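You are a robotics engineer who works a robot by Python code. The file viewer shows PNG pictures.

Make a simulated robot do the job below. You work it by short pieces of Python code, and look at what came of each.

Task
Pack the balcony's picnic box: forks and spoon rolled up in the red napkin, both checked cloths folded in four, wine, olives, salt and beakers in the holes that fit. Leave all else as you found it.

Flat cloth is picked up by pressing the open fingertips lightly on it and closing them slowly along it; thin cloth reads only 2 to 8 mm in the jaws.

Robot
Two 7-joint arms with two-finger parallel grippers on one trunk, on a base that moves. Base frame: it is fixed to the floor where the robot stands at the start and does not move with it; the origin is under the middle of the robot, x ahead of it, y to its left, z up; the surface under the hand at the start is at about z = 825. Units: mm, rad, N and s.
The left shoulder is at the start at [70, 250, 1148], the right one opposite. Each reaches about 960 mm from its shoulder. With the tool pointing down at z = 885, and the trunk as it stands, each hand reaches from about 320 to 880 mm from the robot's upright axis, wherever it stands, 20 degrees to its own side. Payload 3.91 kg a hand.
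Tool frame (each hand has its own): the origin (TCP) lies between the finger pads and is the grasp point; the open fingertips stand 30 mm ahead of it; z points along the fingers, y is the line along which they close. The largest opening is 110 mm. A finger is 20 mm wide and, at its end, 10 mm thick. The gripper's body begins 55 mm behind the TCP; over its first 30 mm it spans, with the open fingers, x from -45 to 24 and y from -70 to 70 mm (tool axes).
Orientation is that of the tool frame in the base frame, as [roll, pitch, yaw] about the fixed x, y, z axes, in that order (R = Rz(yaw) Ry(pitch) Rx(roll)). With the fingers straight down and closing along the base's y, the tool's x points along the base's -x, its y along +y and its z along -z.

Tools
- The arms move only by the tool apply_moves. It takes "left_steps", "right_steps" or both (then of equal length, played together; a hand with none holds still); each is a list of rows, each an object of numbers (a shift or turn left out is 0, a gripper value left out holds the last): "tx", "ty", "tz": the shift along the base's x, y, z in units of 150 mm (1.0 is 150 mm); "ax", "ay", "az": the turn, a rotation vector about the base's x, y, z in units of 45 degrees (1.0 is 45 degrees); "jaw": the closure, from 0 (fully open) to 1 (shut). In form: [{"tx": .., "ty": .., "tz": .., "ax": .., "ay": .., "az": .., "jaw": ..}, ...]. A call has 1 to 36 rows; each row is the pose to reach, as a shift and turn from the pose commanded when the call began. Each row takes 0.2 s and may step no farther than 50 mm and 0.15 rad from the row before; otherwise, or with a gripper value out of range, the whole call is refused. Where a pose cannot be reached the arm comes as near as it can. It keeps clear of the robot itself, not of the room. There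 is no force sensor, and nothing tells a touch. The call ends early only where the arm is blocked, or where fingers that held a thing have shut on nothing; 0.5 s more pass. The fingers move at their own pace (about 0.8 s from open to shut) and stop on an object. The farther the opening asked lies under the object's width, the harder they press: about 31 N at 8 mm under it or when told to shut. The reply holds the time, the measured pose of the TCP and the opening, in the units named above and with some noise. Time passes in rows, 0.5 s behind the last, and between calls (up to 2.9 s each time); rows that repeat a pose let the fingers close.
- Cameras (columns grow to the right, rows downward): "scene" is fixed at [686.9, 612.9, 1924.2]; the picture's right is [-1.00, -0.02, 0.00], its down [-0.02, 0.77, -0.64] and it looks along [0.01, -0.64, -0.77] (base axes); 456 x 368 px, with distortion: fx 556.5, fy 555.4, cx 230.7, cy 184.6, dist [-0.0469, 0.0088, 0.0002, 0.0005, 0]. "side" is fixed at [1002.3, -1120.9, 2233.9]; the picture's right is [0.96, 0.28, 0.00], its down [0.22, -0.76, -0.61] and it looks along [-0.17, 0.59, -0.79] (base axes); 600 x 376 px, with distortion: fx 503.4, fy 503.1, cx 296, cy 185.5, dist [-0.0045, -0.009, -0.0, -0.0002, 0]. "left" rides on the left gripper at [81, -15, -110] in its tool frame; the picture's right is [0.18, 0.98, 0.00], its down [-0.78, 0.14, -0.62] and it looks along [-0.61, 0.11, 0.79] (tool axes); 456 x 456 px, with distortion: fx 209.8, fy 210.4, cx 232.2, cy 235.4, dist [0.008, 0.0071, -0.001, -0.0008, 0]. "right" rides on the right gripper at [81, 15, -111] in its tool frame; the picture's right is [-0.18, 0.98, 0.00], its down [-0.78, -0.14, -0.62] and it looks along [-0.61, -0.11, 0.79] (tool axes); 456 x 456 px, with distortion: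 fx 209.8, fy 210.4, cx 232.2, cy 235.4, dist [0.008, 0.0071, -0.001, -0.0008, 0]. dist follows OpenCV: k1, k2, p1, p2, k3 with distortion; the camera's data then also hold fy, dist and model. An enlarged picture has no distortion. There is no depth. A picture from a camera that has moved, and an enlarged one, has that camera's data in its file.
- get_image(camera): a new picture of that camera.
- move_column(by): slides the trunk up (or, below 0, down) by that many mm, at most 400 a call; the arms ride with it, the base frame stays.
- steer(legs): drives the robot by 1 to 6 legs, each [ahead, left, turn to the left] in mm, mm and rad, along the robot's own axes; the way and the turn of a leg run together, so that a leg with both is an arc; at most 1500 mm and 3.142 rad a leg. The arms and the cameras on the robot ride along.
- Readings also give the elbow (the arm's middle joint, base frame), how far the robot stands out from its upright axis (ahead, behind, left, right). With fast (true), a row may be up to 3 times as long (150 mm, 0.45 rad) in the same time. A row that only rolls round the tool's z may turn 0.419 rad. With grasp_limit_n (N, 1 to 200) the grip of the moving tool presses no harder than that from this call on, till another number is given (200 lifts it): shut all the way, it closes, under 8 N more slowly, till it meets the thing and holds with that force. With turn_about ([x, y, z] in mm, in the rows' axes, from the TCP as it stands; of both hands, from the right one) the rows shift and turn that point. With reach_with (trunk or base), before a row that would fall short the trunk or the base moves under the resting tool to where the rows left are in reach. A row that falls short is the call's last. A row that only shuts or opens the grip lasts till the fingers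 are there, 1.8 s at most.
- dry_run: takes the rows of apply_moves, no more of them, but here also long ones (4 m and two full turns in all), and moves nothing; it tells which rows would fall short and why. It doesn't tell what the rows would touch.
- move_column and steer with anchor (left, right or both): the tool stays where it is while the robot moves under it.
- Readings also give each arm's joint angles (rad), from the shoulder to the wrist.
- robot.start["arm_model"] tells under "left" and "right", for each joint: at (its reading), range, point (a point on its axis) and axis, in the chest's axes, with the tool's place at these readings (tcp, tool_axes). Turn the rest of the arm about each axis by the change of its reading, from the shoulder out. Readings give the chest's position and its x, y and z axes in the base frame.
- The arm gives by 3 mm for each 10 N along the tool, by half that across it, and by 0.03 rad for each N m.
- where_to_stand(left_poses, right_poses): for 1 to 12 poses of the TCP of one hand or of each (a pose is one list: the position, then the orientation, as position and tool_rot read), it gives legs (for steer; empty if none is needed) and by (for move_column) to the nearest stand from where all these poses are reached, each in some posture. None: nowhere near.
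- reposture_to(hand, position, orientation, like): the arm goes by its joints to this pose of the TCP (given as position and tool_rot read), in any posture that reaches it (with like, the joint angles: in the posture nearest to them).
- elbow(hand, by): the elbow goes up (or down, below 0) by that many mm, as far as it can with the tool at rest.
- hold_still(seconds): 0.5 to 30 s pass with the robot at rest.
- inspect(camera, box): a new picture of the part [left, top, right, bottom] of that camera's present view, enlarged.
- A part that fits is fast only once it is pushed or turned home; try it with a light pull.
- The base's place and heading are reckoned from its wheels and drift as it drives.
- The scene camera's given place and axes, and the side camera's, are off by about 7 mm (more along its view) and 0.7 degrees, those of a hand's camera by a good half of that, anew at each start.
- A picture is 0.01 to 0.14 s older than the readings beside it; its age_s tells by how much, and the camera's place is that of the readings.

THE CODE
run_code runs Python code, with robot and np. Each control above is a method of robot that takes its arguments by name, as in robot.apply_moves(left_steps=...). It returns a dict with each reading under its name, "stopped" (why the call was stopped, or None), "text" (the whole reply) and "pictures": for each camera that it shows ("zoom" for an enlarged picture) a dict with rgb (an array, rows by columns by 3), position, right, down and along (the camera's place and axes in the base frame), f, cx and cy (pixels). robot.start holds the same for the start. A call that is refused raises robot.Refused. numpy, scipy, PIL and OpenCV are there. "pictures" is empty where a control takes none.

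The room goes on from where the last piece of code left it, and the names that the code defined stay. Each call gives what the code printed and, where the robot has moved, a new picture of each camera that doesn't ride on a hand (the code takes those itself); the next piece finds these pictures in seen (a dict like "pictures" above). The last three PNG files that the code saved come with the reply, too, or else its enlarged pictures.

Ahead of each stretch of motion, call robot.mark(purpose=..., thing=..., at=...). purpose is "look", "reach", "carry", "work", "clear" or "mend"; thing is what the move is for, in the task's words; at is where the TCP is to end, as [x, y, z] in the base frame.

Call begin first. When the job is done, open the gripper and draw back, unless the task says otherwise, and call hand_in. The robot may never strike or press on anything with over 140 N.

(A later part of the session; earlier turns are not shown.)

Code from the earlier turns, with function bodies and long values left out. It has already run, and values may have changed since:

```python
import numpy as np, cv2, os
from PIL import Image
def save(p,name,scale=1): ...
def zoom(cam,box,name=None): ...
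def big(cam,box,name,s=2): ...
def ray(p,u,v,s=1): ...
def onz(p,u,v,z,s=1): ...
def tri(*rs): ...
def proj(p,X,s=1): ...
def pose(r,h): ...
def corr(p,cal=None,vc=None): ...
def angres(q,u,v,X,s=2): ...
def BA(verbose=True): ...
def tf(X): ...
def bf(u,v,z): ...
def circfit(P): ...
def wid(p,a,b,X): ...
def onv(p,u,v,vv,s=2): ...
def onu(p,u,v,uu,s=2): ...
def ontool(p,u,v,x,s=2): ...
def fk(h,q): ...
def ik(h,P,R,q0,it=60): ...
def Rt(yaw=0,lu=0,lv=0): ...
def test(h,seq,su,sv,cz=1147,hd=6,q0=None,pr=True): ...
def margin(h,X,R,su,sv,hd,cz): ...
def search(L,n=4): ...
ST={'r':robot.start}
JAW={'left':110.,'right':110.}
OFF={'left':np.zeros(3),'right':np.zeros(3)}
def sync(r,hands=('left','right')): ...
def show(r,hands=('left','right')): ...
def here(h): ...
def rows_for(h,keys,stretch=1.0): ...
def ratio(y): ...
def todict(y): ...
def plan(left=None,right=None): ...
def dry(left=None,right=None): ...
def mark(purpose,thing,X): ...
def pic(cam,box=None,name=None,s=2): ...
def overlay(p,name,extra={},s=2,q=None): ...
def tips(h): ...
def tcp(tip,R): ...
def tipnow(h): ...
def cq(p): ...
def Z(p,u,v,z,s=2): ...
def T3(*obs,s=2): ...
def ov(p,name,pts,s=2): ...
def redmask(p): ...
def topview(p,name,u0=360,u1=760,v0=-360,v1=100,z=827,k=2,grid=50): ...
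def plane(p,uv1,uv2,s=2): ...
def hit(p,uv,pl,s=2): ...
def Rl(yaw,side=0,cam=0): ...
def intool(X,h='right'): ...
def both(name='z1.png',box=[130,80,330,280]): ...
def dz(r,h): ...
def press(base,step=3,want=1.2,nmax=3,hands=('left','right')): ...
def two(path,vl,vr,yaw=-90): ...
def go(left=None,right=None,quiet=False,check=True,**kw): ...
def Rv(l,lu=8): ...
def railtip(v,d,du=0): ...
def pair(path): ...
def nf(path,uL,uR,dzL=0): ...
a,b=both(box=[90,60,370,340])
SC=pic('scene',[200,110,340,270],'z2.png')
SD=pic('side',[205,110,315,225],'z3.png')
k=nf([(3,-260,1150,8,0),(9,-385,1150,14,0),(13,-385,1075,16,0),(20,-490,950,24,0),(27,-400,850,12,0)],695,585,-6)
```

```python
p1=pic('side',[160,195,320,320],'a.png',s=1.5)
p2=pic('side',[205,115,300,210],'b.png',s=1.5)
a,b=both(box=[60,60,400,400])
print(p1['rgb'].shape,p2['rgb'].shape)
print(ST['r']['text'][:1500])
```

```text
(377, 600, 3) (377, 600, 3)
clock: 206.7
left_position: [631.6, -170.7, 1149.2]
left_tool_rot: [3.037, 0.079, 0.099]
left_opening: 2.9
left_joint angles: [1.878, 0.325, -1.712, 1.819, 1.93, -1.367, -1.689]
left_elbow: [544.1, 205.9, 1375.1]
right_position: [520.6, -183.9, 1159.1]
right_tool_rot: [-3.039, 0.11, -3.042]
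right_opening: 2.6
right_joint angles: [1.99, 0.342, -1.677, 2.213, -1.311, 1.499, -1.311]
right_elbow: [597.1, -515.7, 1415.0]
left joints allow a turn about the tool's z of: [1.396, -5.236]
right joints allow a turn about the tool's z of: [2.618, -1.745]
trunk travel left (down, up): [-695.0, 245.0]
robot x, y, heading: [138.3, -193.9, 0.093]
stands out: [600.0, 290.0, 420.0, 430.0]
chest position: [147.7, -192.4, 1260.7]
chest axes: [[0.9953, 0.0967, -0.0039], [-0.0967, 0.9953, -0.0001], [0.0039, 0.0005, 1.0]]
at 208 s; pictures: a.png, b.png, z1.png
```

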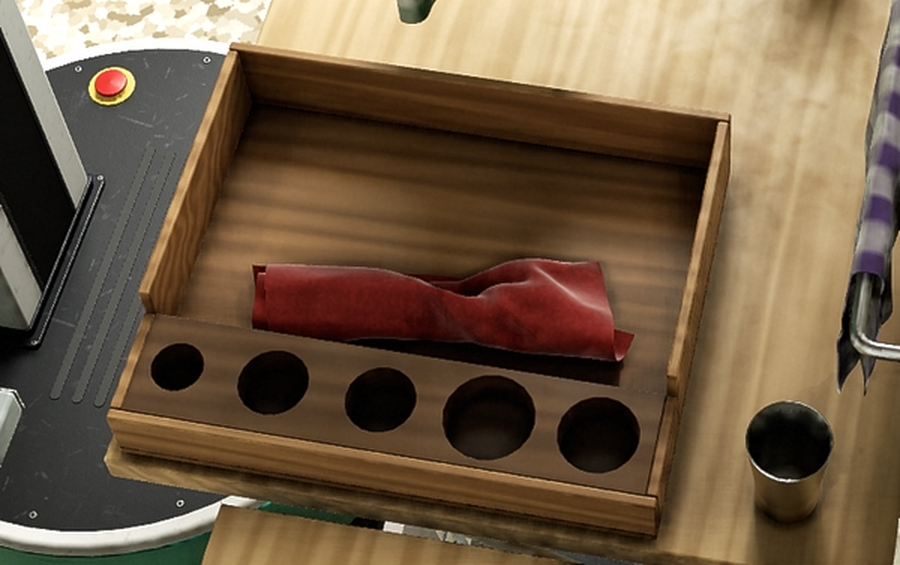

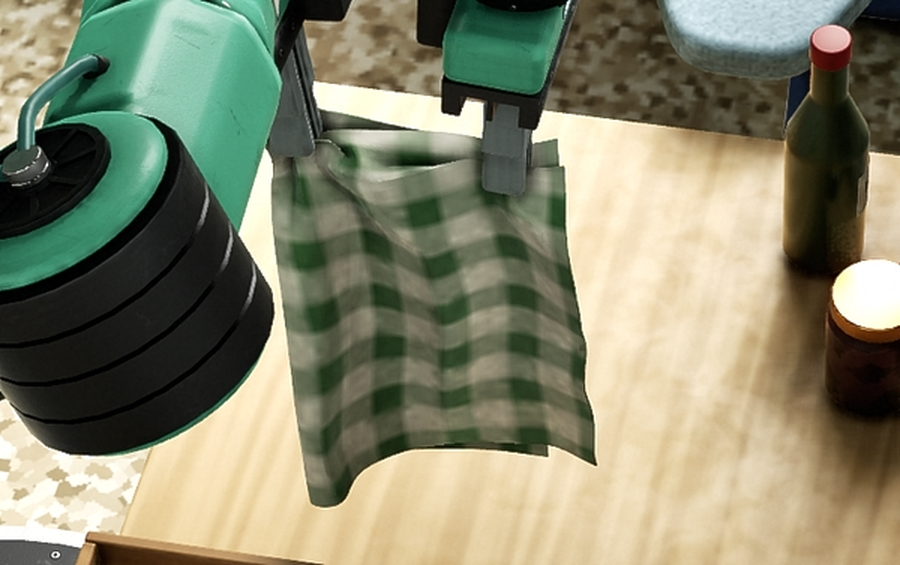

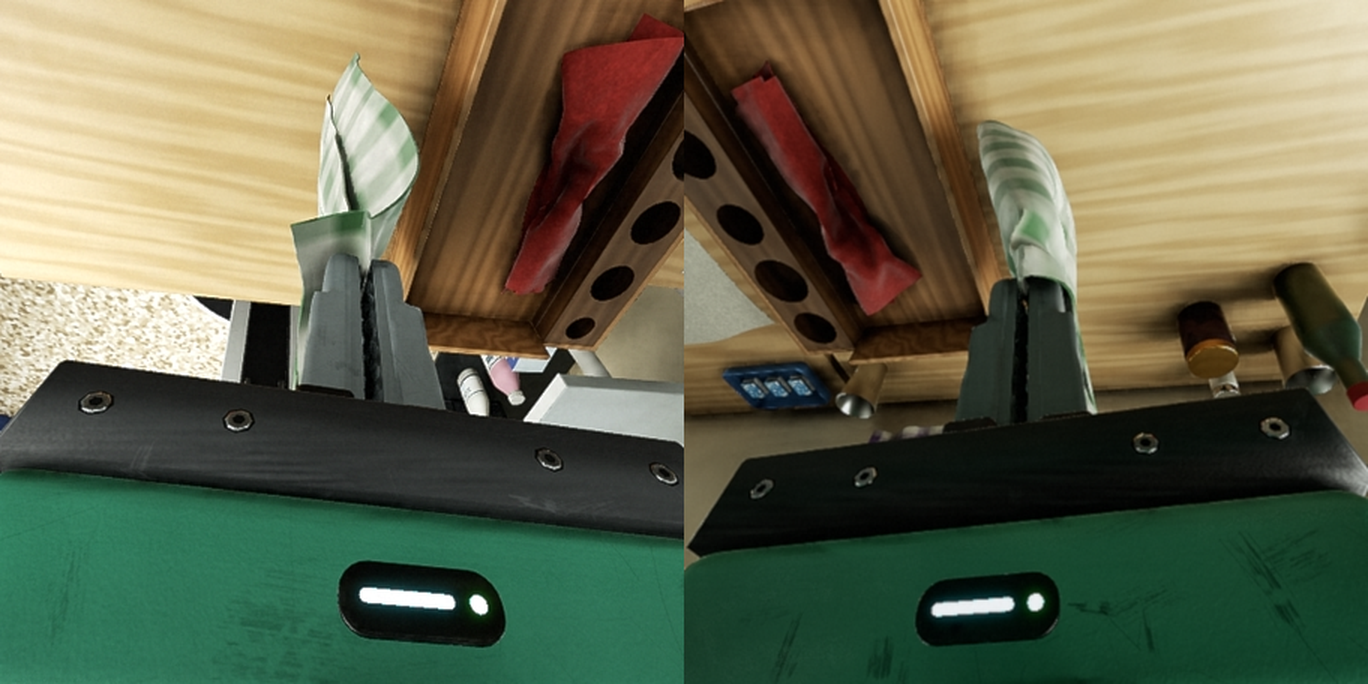

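```python
def nf2(path,uL,uR,dzL=0,luL=4,luR=-6):
    """rows: (t, v, tip z, lean toward +v, opening, du, dv of right)"""
    out={}
    for h,u,yaw,lu,d in(('left',uL,-180,luL,dzL),('right',uR,0,luR,0)):
        out[h]=[(p[0],tcp((u+(p[5] if len(p)>5 else 0),p[1]+(p[6] if len(p)>6 and h=='right' else 0),p[2]+d),Rt(yaw,lu,p[3])),Rt(yaw,lu,p[3]),p[4]) for p in path]
    return out
for luL,luR in((4,-6),(8,-2),(11,1)):
    print(luL,luR)
    dry(**nf2([(3,-262,1146,8,0,60),(7,-335,1140,8,0,25),(11,-345,1070,8,0,0),(18,-470,960,20,0,0),(25,-405,850,6,0,0)],532,422,-6,luL,luR))
```

```text
4 -6
25 rows: right hand would fall short: row 9, 10, 11, 12, 13, 14, 15, 16, 17, 18, 19, 20, 21, 22, 23, 24, 25 (row 9: joint 4 at its end (1 is at the shoulder); short by 4.0 mm and 0.0 rad; another posture of the arm reaches the last pose; with reach_with the robot looks for a place from which the rows are in reach)
8 -2
25 rows: right hand would fall short: row 11, 12, 13, 14, 15, 16, 17, 18, 19, 20, 21, 22, 23, 24, 25 (row 11: joint 4 at its end (1 is at the shoulder); short by 21.0 mm and 0.0 rad; another posture of the arm reaches the last pose; with reach_with the robot looks for a place from which the rows are in reach)
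11 1
25 rows: right hand would fall short: row 12, 13, 14, 15, 16, 17, 18, 19, 20, 21 (row 12: joint 4 at its end (1 is at the shoulder); short by 11.0 mm and 0.0 rad; another posture of the arm reaches the last pose; with reach_with the robot looks for a place from which the rows are in reach)
at 208 s; pictures: scene, side
```

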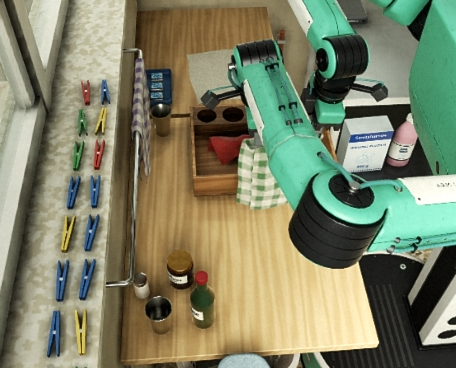

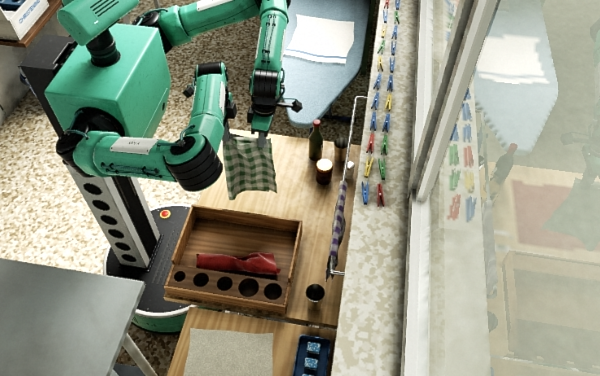

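```python
mark('carry','green checked cloth',(424,-240,1155))
r=robot.steer(legs=[[-75,0,0]]); print(r['stopped']); sync(r)
print(tipnow('left'),tipnow('right'))
print([l for l in r['text'].split('\n') if 'robot x' in l or 'opening' in l or 'chest pos' in l])
uL,uR=tipnow('left')[0],tipnow('right')[0]
dry(**nf2([(3,-265,1146,6,0),(7,-350,1140,4,0),(11,-352,1070,4,0),(18,-470,960,18,0),(25,-405,850,6,0)],uL,uR,-6))
```

```text
None
[ 536.  -239.5 1119.2] [ 428.5 -238.7 1125. ]
['left_opening: 2.9', 'right_opening: 2.6', 'robot x, y, heading: [69.6, -202.6, 0.108]', 'chest position: [76.2, -200.0, 1260.6]']
25 rows: every row is in reach
at 210 s; pictures: scene, side
```

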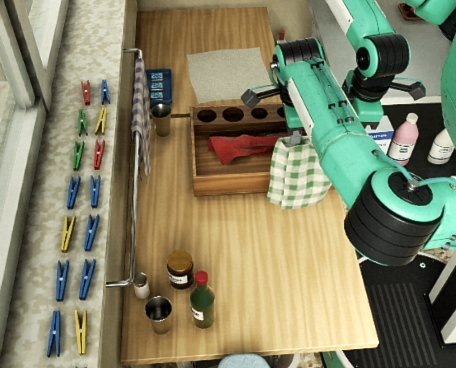

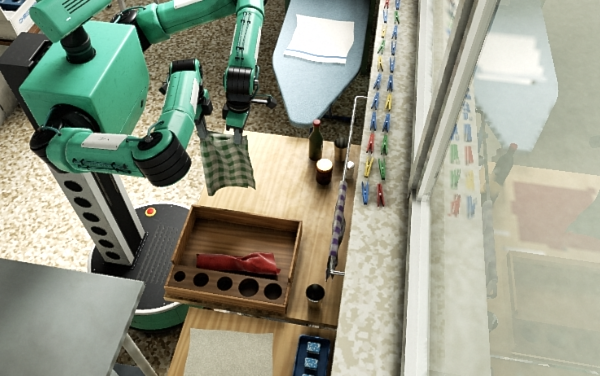

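```python
uL,uR=534,425
mark('carry','green checked cloth',(uR,-355,1125))
r=go(**nf2([(3,-268,1146,6,0,0,0),(7,-358,1142,4,0,0,8),(10,-368,1098,2,0,0,12)],uL,uR,-6))
print(r['left_opening'],r['right_opening'])
p1=pic('side',[160,130,320,320],'a.png',s=2)
p2=pic('scene',[170,70,350,230],'b.png',s=2)
a,b=both(box=[100,60,360,320])
```

```text
10 rows
left at [ 534.7 -368.1 1121.6] meas-cmd [-1.4 -1.1 -0.3] rot err 0.007 open 2.9 q [1.845, -0.037, -1.735, 1.522, 1.932, -1.386, -1.635]
right at [ 422.4 -356.2 1128.2] meas-cmd [ 0.6 -1.2  0.4] rot err 0.008 open 2.6 q [1.93, 0.747, -1.716, 2.431, -1.435, 1.487, -1.484]
2.9 2.6
at 216 s; pictures: scene, side, a.png, b.png, z1.png
```

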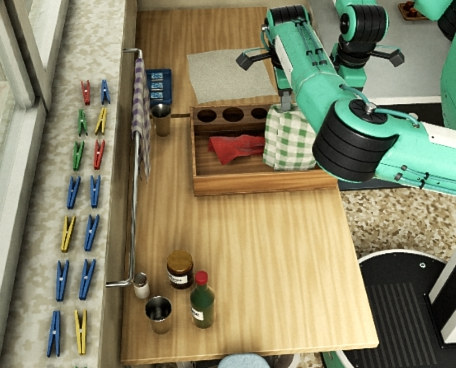

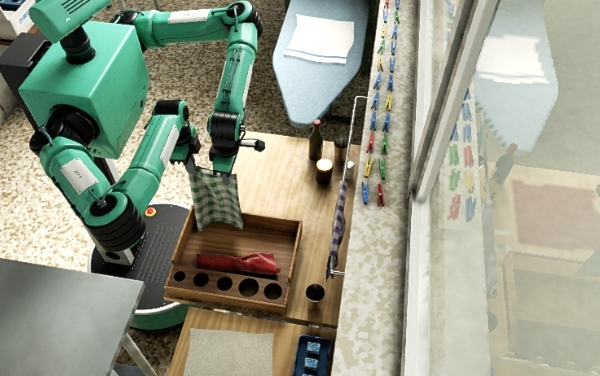

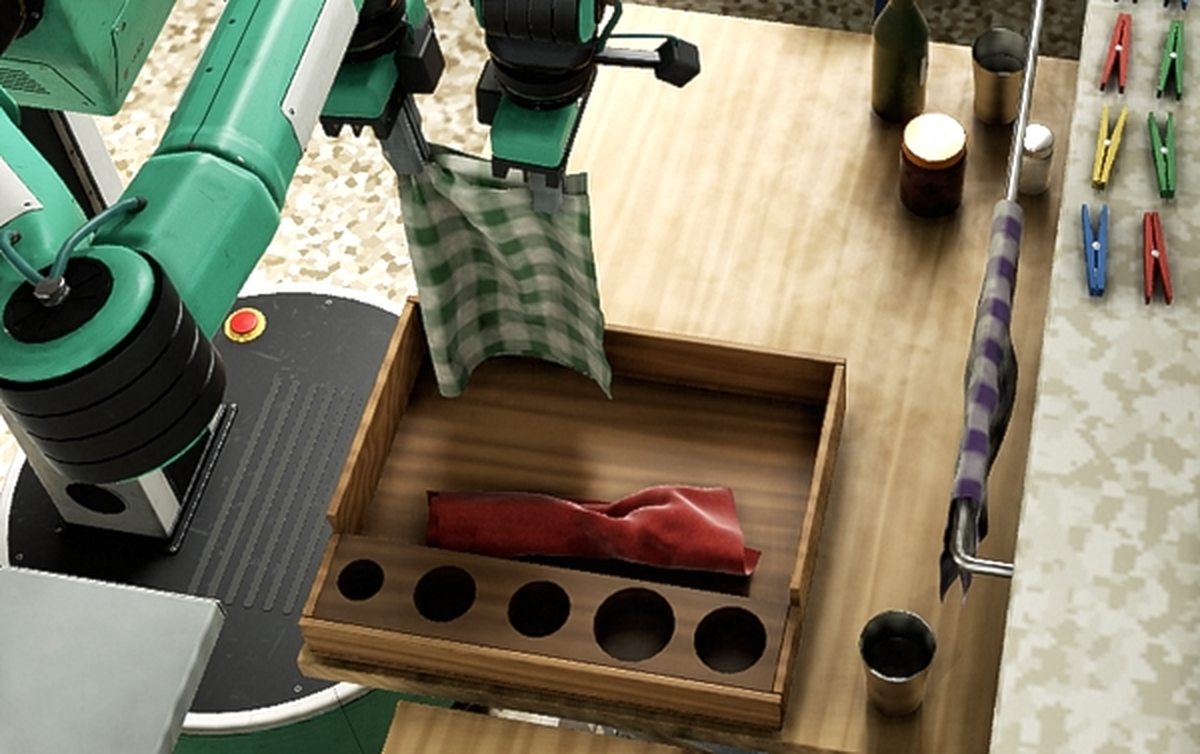

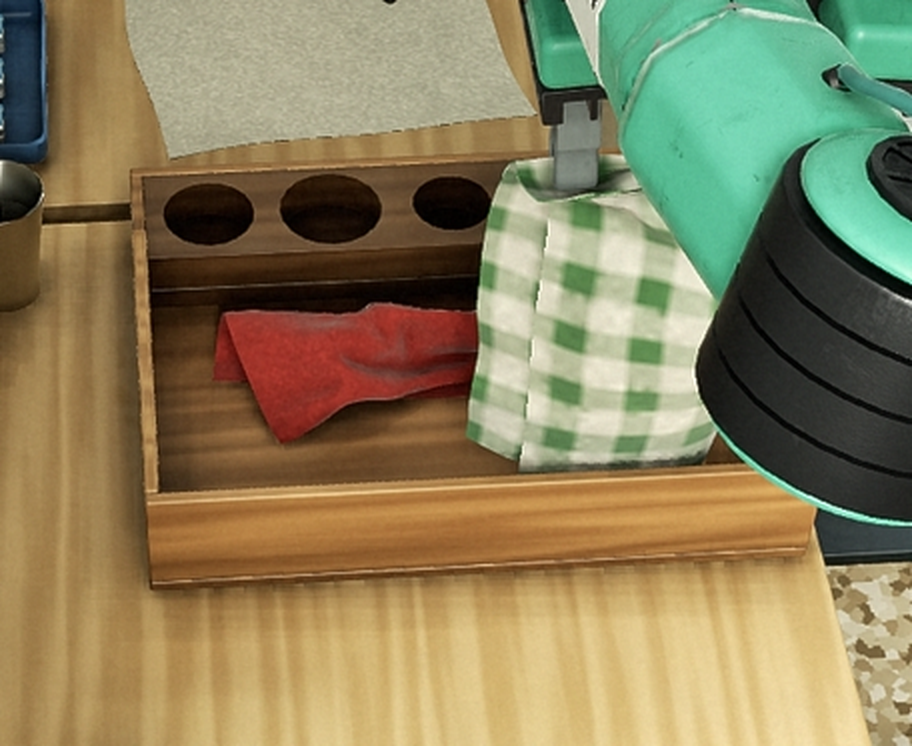

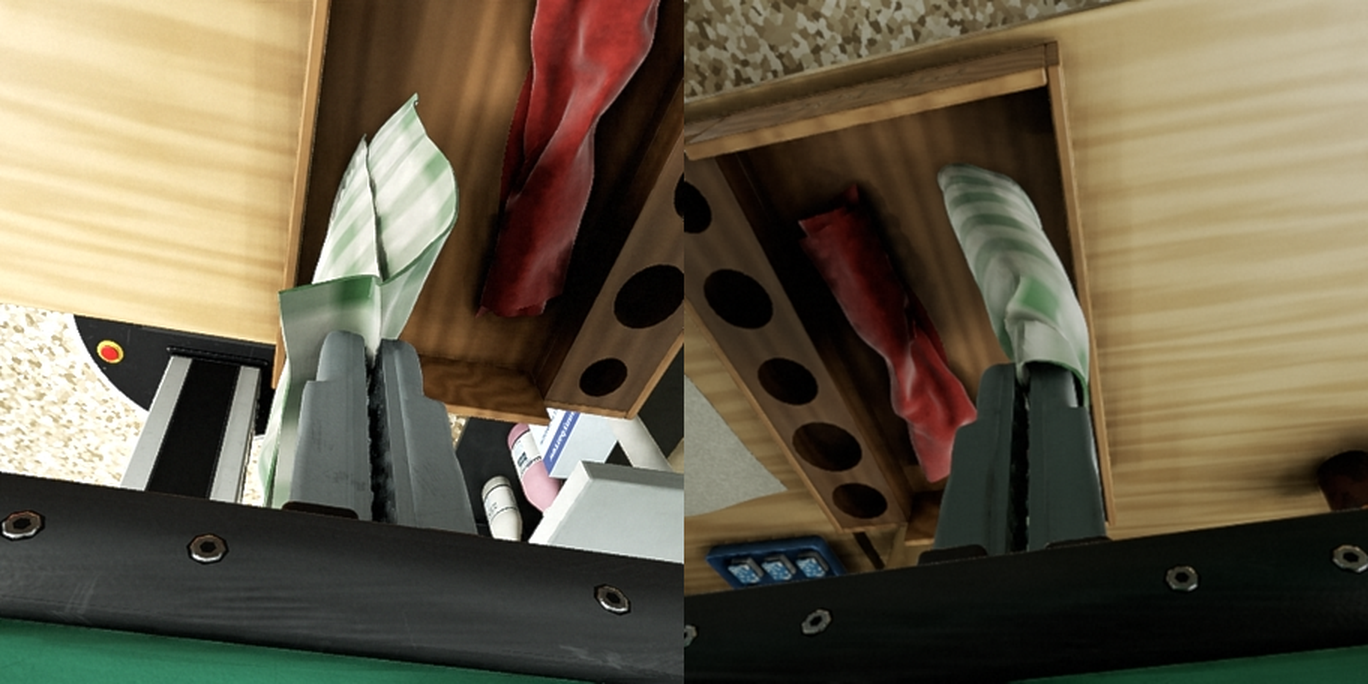

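```python
k=4/3
print('T',T3((p1,611,398),(p2,467,435),(a,416*k,94*k)))
print('F',T3((p1,452,398),(b,(942-684)*k,175*k)))
print('B z=863',Z(a,365*k,133*k,863),Z(a,365*k,133*k,870))
print('mid edge',Z(p1,505,357,865),Z(p1,505,357,870))
print('B scene',Z(p2,519,472,902))
```

```text
T (array([ 566.4, -396.1,  877.7]), [3.1, 0.6, 2.8])
F (array([ 431.7, -415.3,  869.9]), [4.0, 4.0])
B z=863 [ 543.8 -374.6  863. ] [ 545.2 -374.   870. ]
mid edge [ 464.9 -363.9  865. ] [ 466.4 -367.   870. ]
B scene [ 546.1 -345.5  902. ]
at 216 s; pictures: none, as the robot has not moved
```

```python
path=[(3,-345,1072,2,0,0,25),(5,-356,1050,3,0,0,18),(8,-405,1033,6,0,0,6),(12,-455,998,10,0,0,0),(16,-485,960,14,0,0,0)]
mark('work','green checked cloth',(uR,-480,990))
r=go(**nf2(path,uL,uR-3,-6))
print(r['left_opening'],r['right_opening'])
p1=pic('side',[160,160,320,320],'a.png',s=2)
p2=pic('scene',[170,50,350,210],'b.png',s=2)
a,b=both(box=[80,60,380,360])
```

```text
16 rows
left at [ 533.9 -479.5  983.2] meas-cmd [-2.1 -1.8  0.2] rot err 0.006 open 2.9 q [1.587, -0.241, -1.836, 1.286, 1.752, -1.08, -1.649]
right at [ 418.9 -479.2  988.9] meas-cmd [-0.1 -1.5 -0.1] rot err 0.008 open 2.6 q [1.737, 0.984, -2.07, 2.477, -1.932, 1.518, -1.607]
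2.9 2.6
at 220 s; pictures: scene, side, a.png, b.png, z1.png
```

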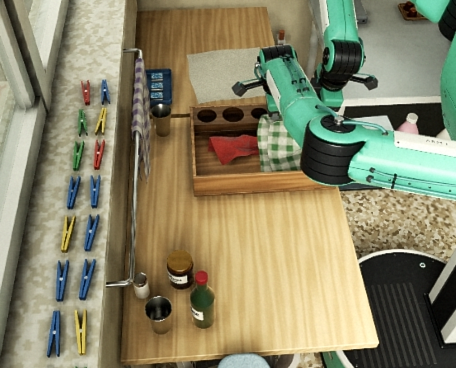

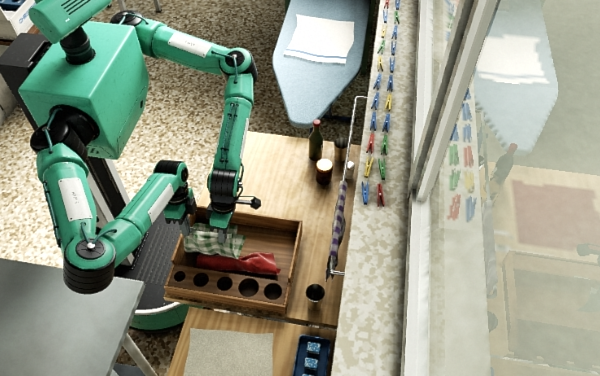

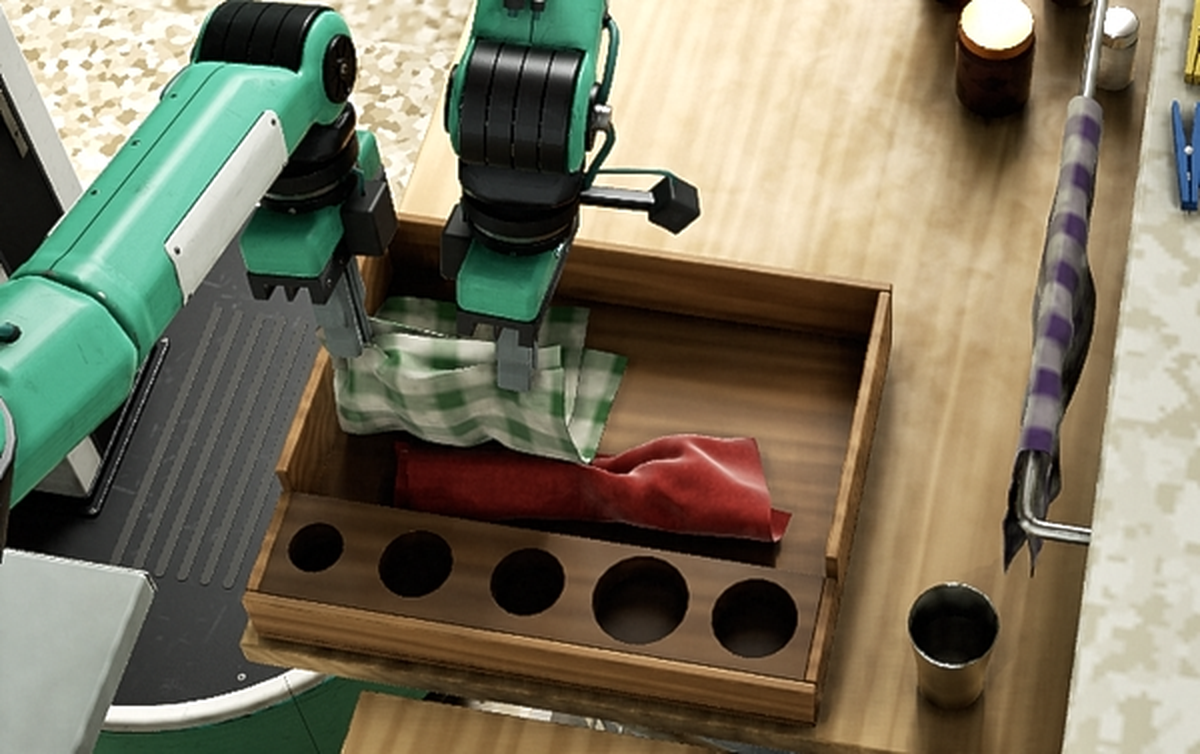

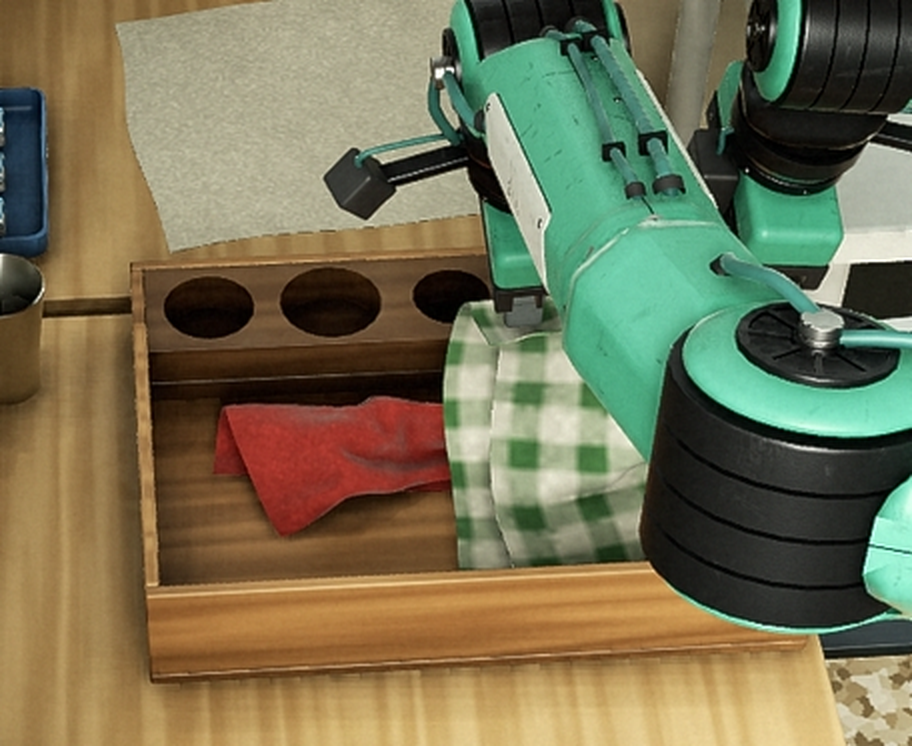

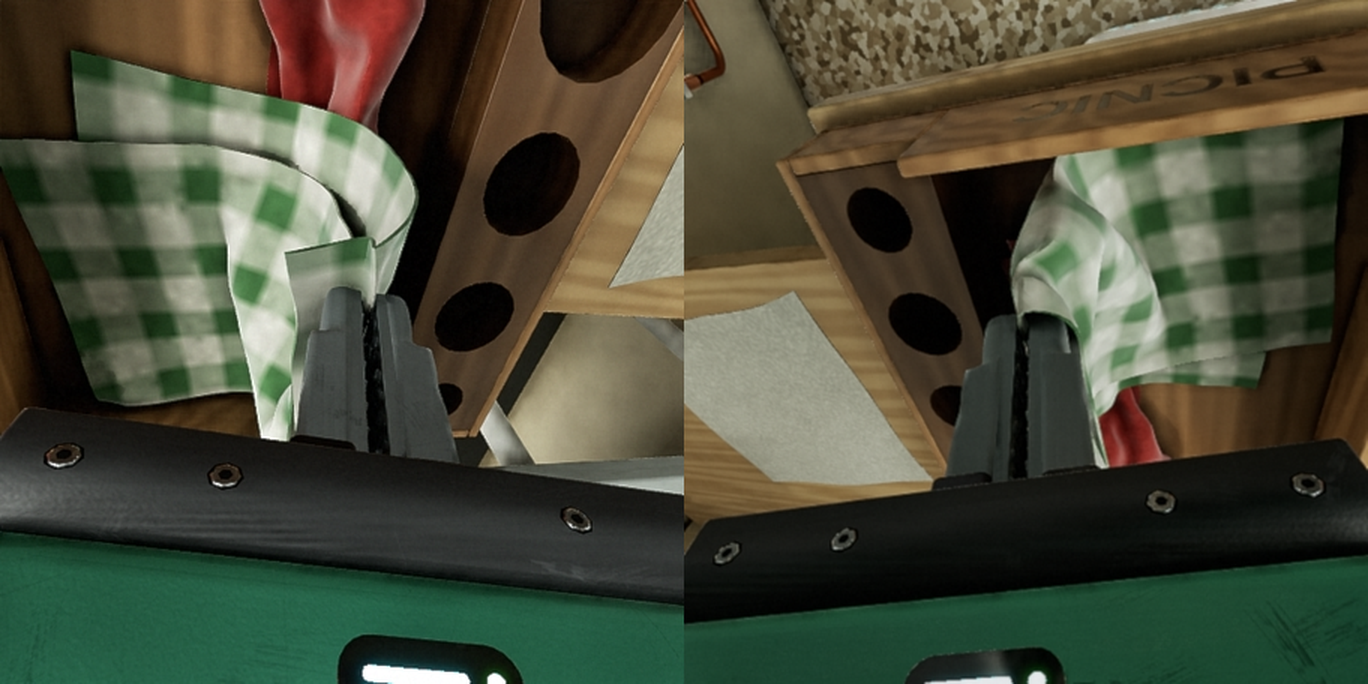

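```python
print('T',T3((p1,629,355),(a,72*k,52*k),(b,(1257-684)*k,388*k)))
print('B',T3((p1,590,309),(b,(1331-684)*k,342*k)))
print('F',T3((p1,385,297),(a,100*k,402*k)), Z(b,(1343-684)*k,122*k,838))
pl=pic('left',None,'a.png'); pr=pic('right',None,'b.png')
topview(pl,'c.png',370,640,-560,-330,836,3,25);
```

```text
T (array([ 569.4, -388.7,  834.3]), [2.2, 1.2, 1.9])
B (array([ 532.3, -353.6,  832.3]), [0.9, 0.9])
F (array([ 392. , -375.5,  843.9]), [1.2, 1.2]) [ 409.2 -374.6  838. ]
at 220 s; pictures: a.png, b.png, c.png
```

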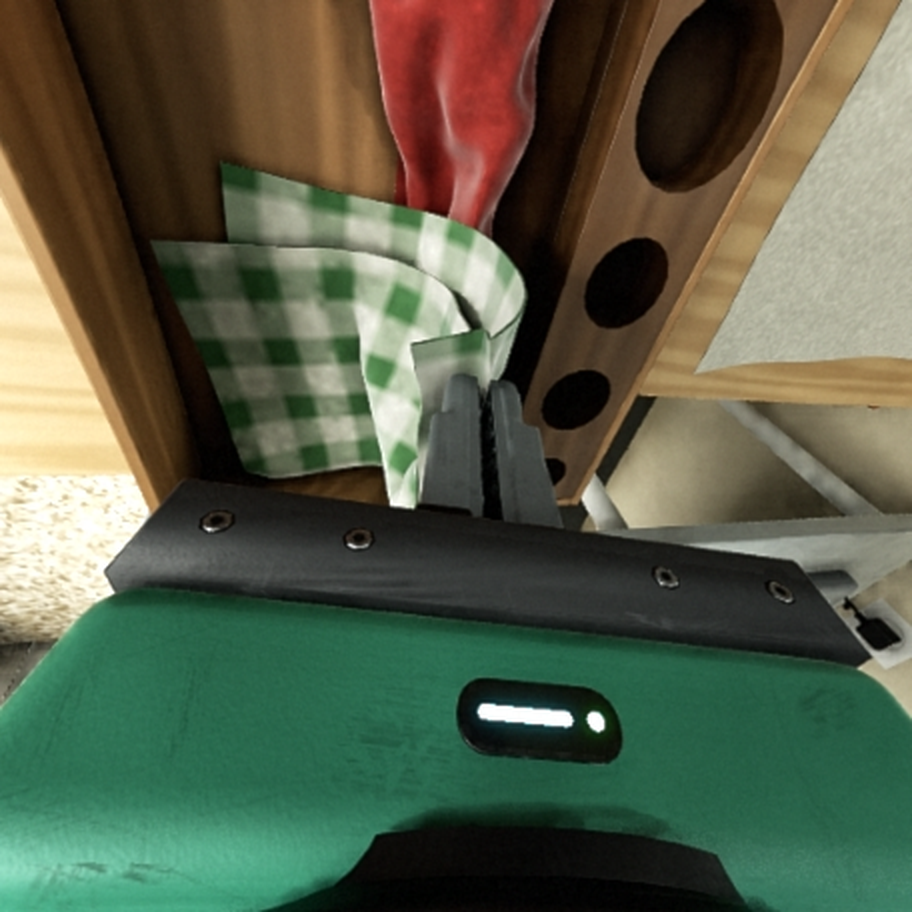

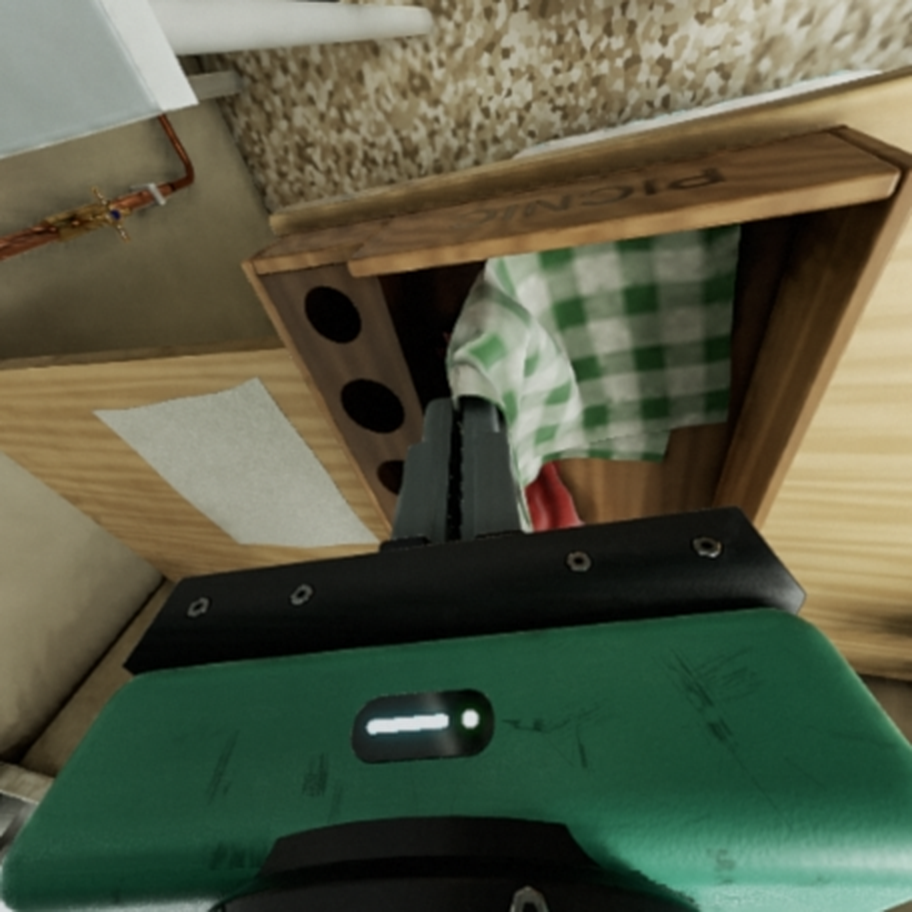

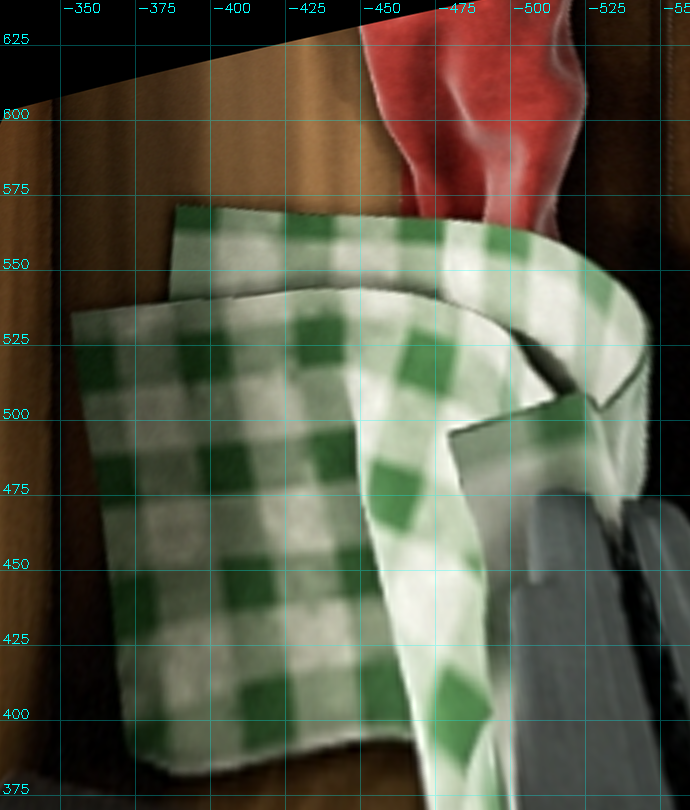

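```python
def nf2(path,uL,uR,dzL=0,luL=4,luR=-6):
    """rows: (t, v, tip z, lean toward +v, opening, du, dv of right, dz of left)"""
    out={}
    for h,u,yaw,lu in(('left',uL,-180,luL),('right',uR,0,luR)):
        out[h]=[]
        for p in path:
            p=list(p)+[0,0,dzL][len(p)-5:]; R=Rt(yaw,lu,p[3])
            out[h].append((p[0],tcp((u+p[5],p[1]+(p[6] if h=='right' else 0),p[2]+(p[7] if h=='left' else 0)),R),R,p[4]))
    return out
path=[(4,-440,1065,10,0,5),(8,-350,1142,6,0,15),(11,-285,1132,4,0,22),(15,-262,1055,4,0,26),(19,-185,1000,5,0,26),(23,-110,925,5,0,26,0,-4),(27,-58,855,3,0,26,0,-2),(30,-42,831,0,0,26,0,0)]
mark('mend','green checked cloth',(448,-42,861))
r=go(**nf2(path,534,422,-6))
print(r['left_opening'],r['right_opening'])
p1=pic('side',[180,100,340,240],'a.png',s=2)
p2=pic('scene',[170,170,370,350],'b.png',s=2)
a,b=both(box=[30,30,430,430])
```

```text
30 rows
left at [559.6 -40.8 860.3] meas-cmd [-2.4  1.2 -0.6] rot err 0.010 open 2.9 q [1.527, 0.621, -2.086, 1.826, 1.461, -1.086, -1.909]
right at [446.5 -42.3 861.4] meas-cmd [ 1.6 -0.3  0.5] rot err 0.011 open 2.6 q [1.47, -0.183, -2.032, 1.646, -1.833, 1.18, -1.208]
2.9 2.6
at 226 s; pictures: scene, side, a.png, b.png, z1.png
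```

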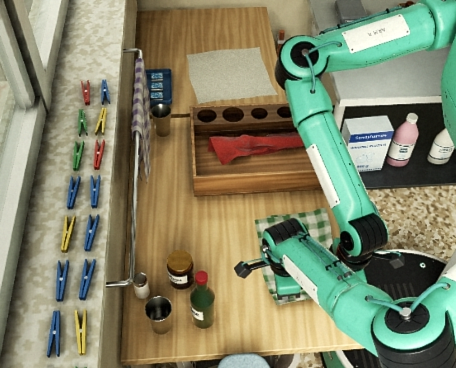

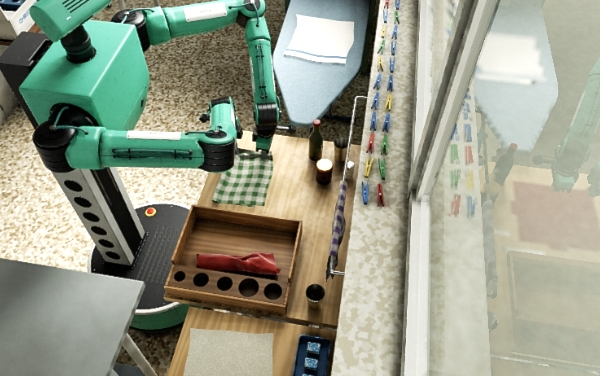

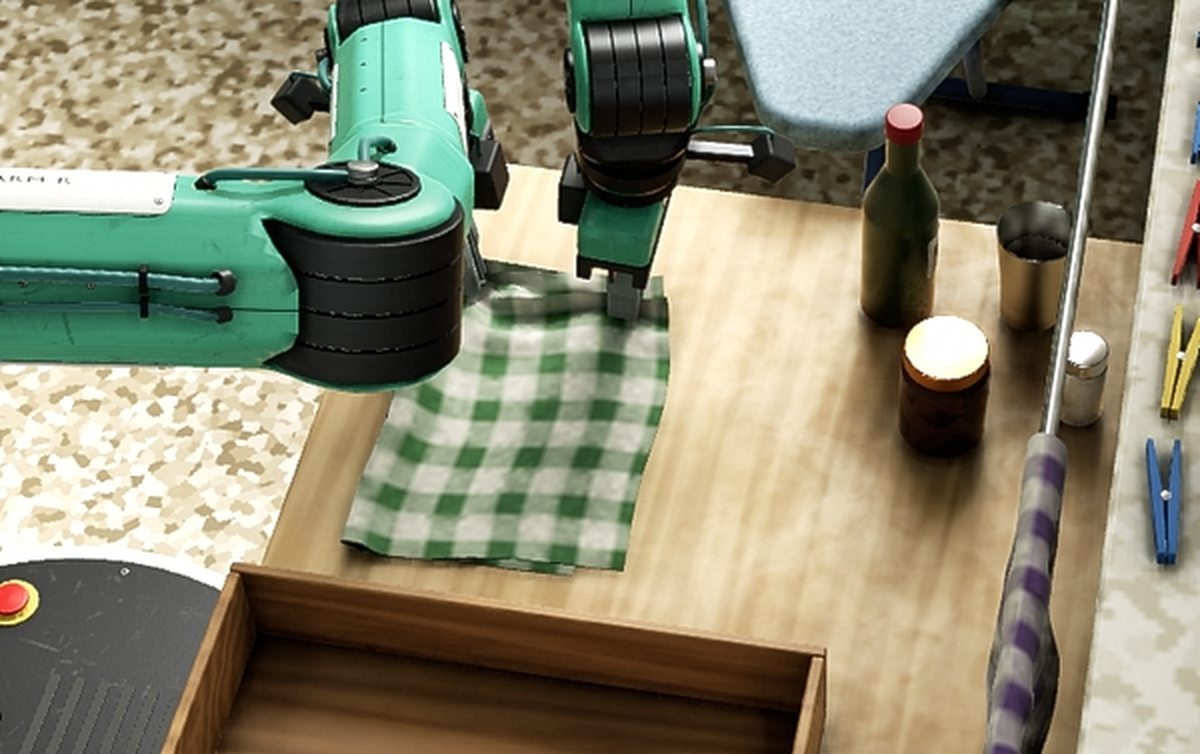

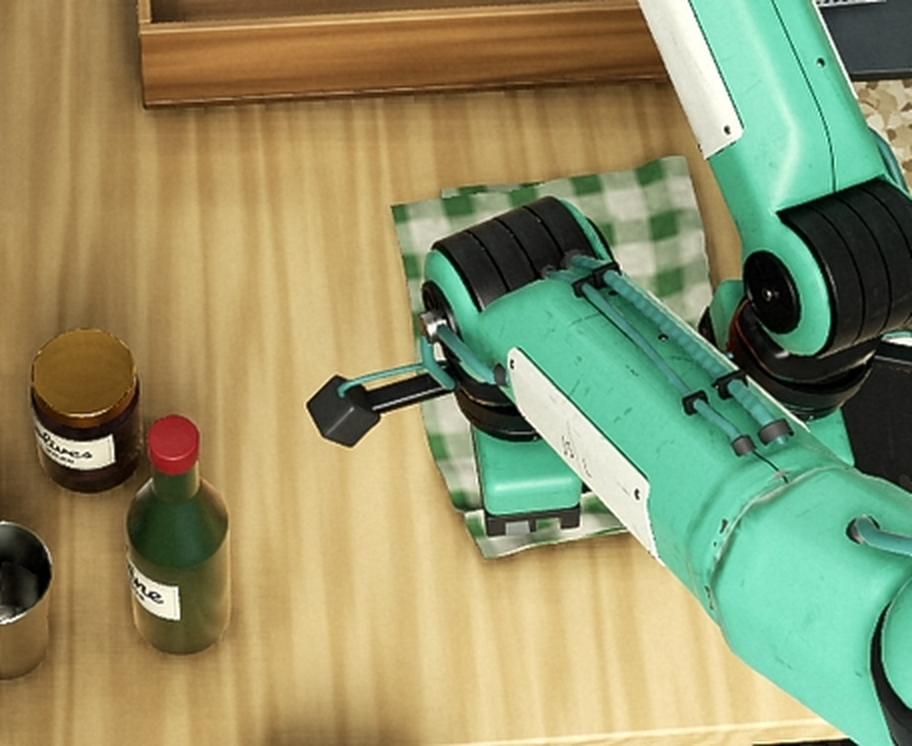

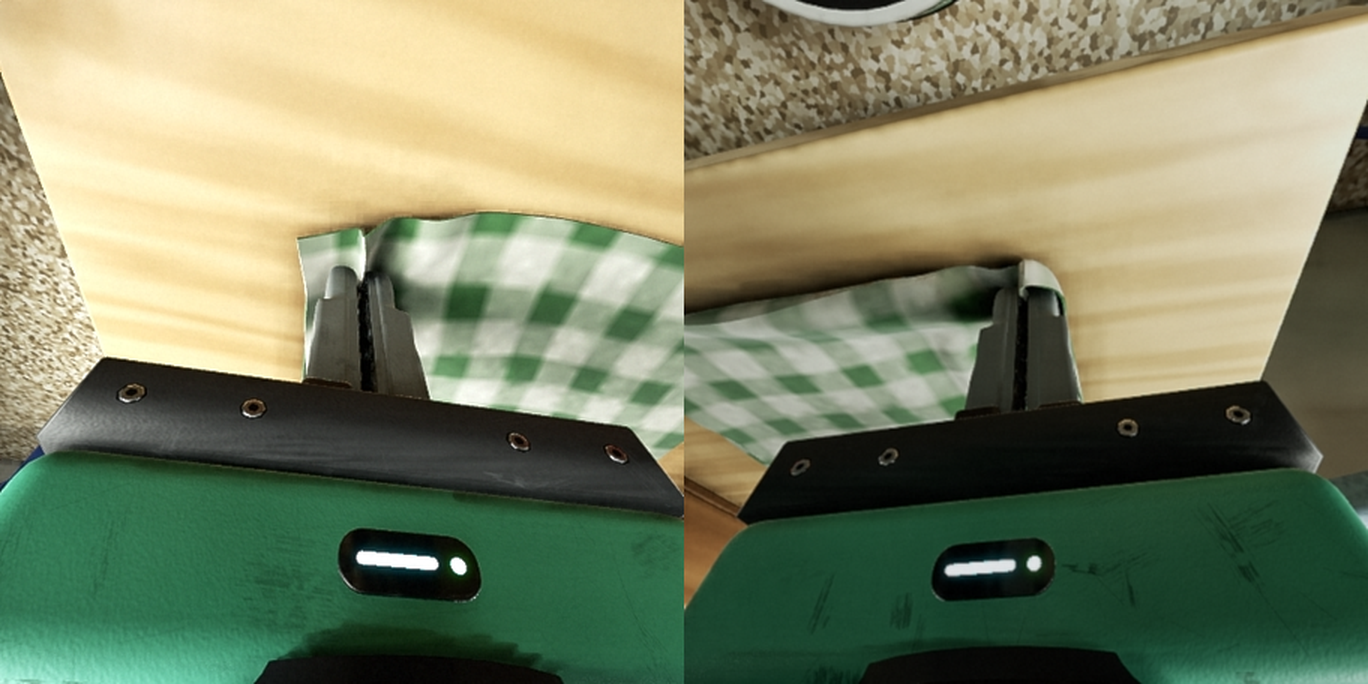

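```python
TR=Z(p2,391,207,829); BR=Z(p2,442,190,828); TL=Z(p2,484,558,831)
print('TR',TR,Z(p1,624,570,829),'BR',BR,Z(p1,574,574,828),'TL',TL,Z(p1,663,277,831),'F',Z(p2,684,156,832),Z(p1,342,541,832))
RL0=Rt(-180,4,0); RR0=Rt(0,-6,0); RLv=Rt(-180,0,0); RRv=Rt(0,0,0)
L=[(3,tcp((560,-42,833),RL0),RL0,38),(6,tcp((568,-40,880),RL0),RL0,38),(12,tcp((585,-36,885),RLv),RLv,33)]
R=[(3,tcp((448,-42,833),RR0),RR0,38),(6,tcp((450,-75,885),RR0),RR0,38),(9,tcp((500,-200,900),RR0),RR0,33),(13,tcp((605,-238,885),RRv),RRv,33)]
L[-1]=(13,)+L[-1][1:]
mark('mend','green checked cloth',(605,-238,915))
r=go(left=L,right=R)
p1=pic('side',[180,100,340,240],'a.png',s=2)
p2=pic('scene',[170,170,370,350],'b.png',s=2)
a,b=both(box=[30,30,430,430])
```

```text
TR [ 601.  -252.7  829. ] [ 602. -257.  829.] BR [ 568.9 -263.8  828. ] [ 571.1 -264.8  828. ] TL [577.1 -17.9 831. ] [577.5 -11.1 831. ] F [ 419.2 -275.6  832. ] [ 420.1 -267.4  832. ]
16 rows
left at [584.2 -35.1 915.1] meas-cmd [-0.8  0.9  0.1] rot err 0.006 open 33.6 q [1.616, 0.658, -2.061, 1.864, 1.461, -1.117, -1.909]
right at [ 603.7 -237.8  914.9] meas-cmd [-1.3  0.2 -0.1] rot err 0.004 open 33.3 q [1.587, 0.309, -1.998, 1.653, -1.599, 1.143, -1.798]
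at 231 s; pictures: scene, side, a.png, b.png, z1.png
```

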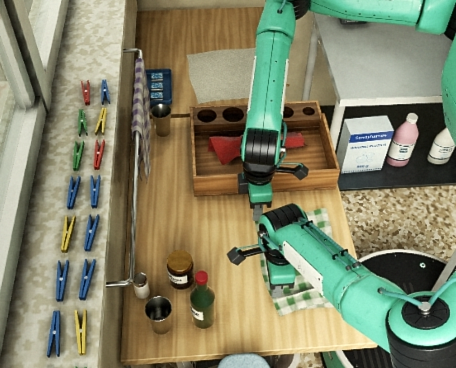

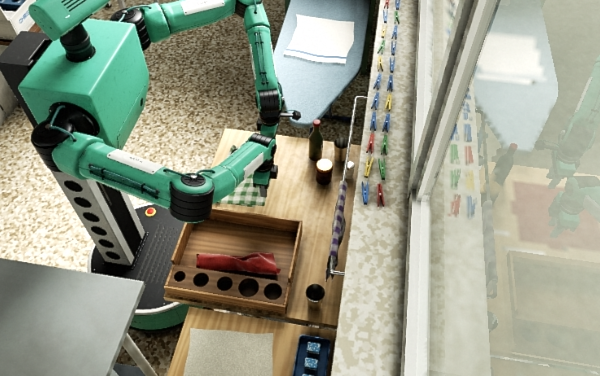

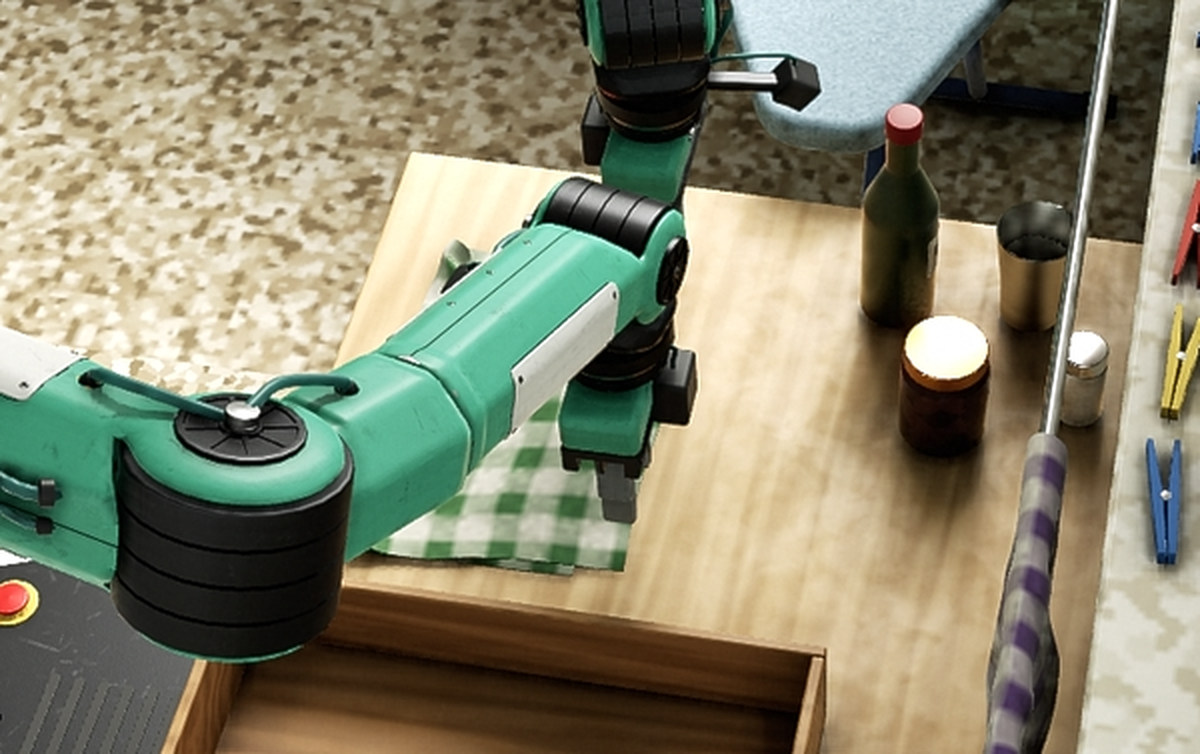

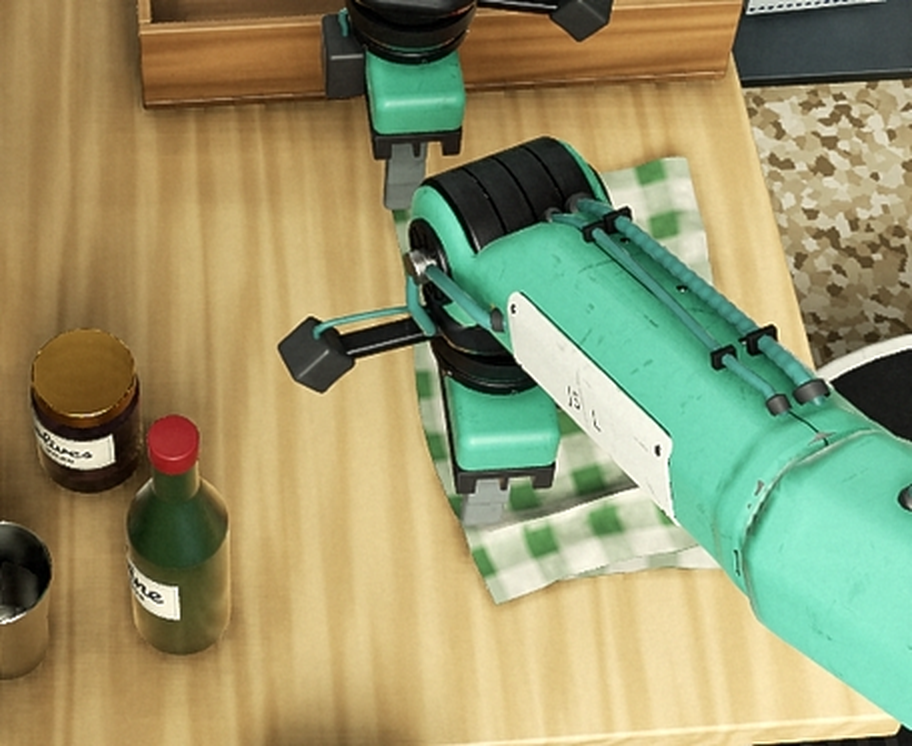

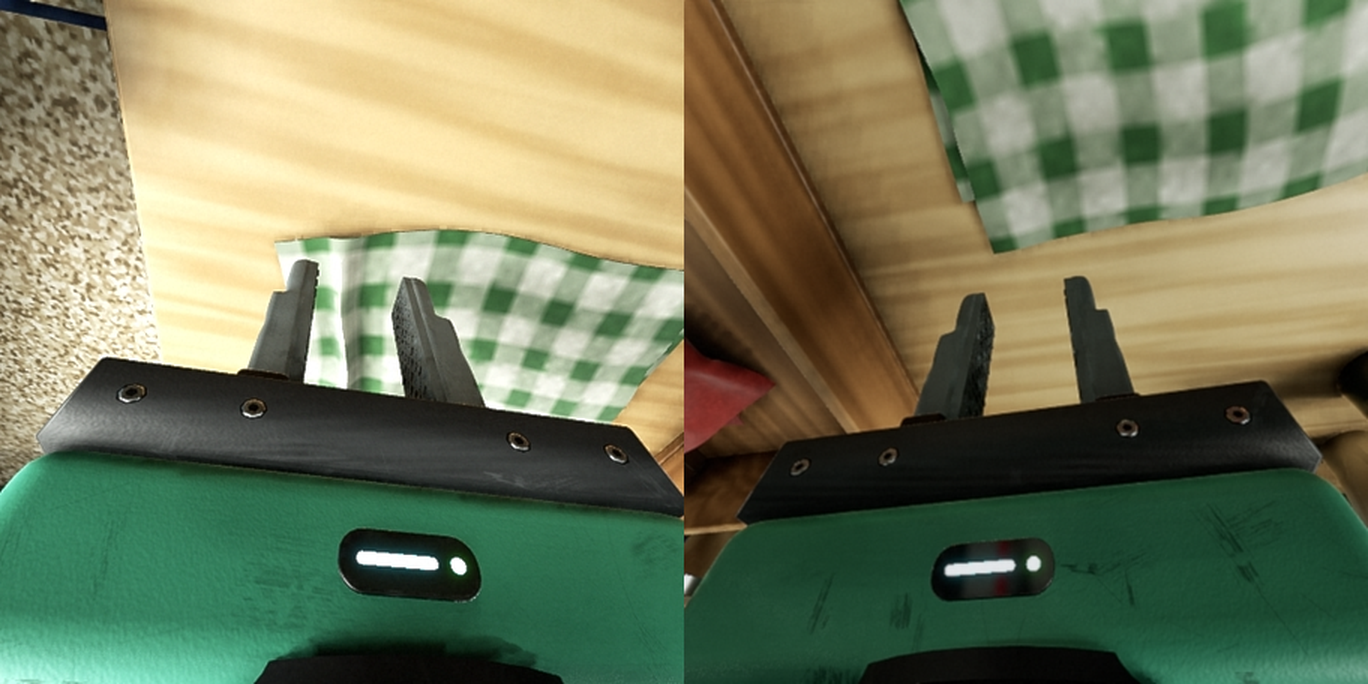

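```python
pl=pic('left'); pr=pic('right')
p3=pic('scene',[255,270,335,330],'a.png',s=2)
i1=topview(pl,None,390,640,-300,40,829,2,25); i2=topview(pr,None,390,640,-300,40,829,2,25); i3=topview(p2,None,390,640,-300,40,829,2,25); i4=topview(p1,None,390,640,-300,40,829,2,25)
Image.fromarray(np.concatenate([np.concatenate([i1,i2],1),np.concatenate([i3,i4],1)],0)).save('b.png')
print('TL',T3((p2,498,602),(a,274*k,242*k)), 'TR',Z(b,(994-684)*k,252*k,828),'BR',Z(b,(964-684)*k,202*k,827))
```

```text
TL (array([575.1,   8.9, 830.4]), [2.2, 2.2]) TR [ 600.2 -256.5  828. ] BR [ 571.  -265.7  827. ]
at 231 s; pictures: a.png, b.png
```

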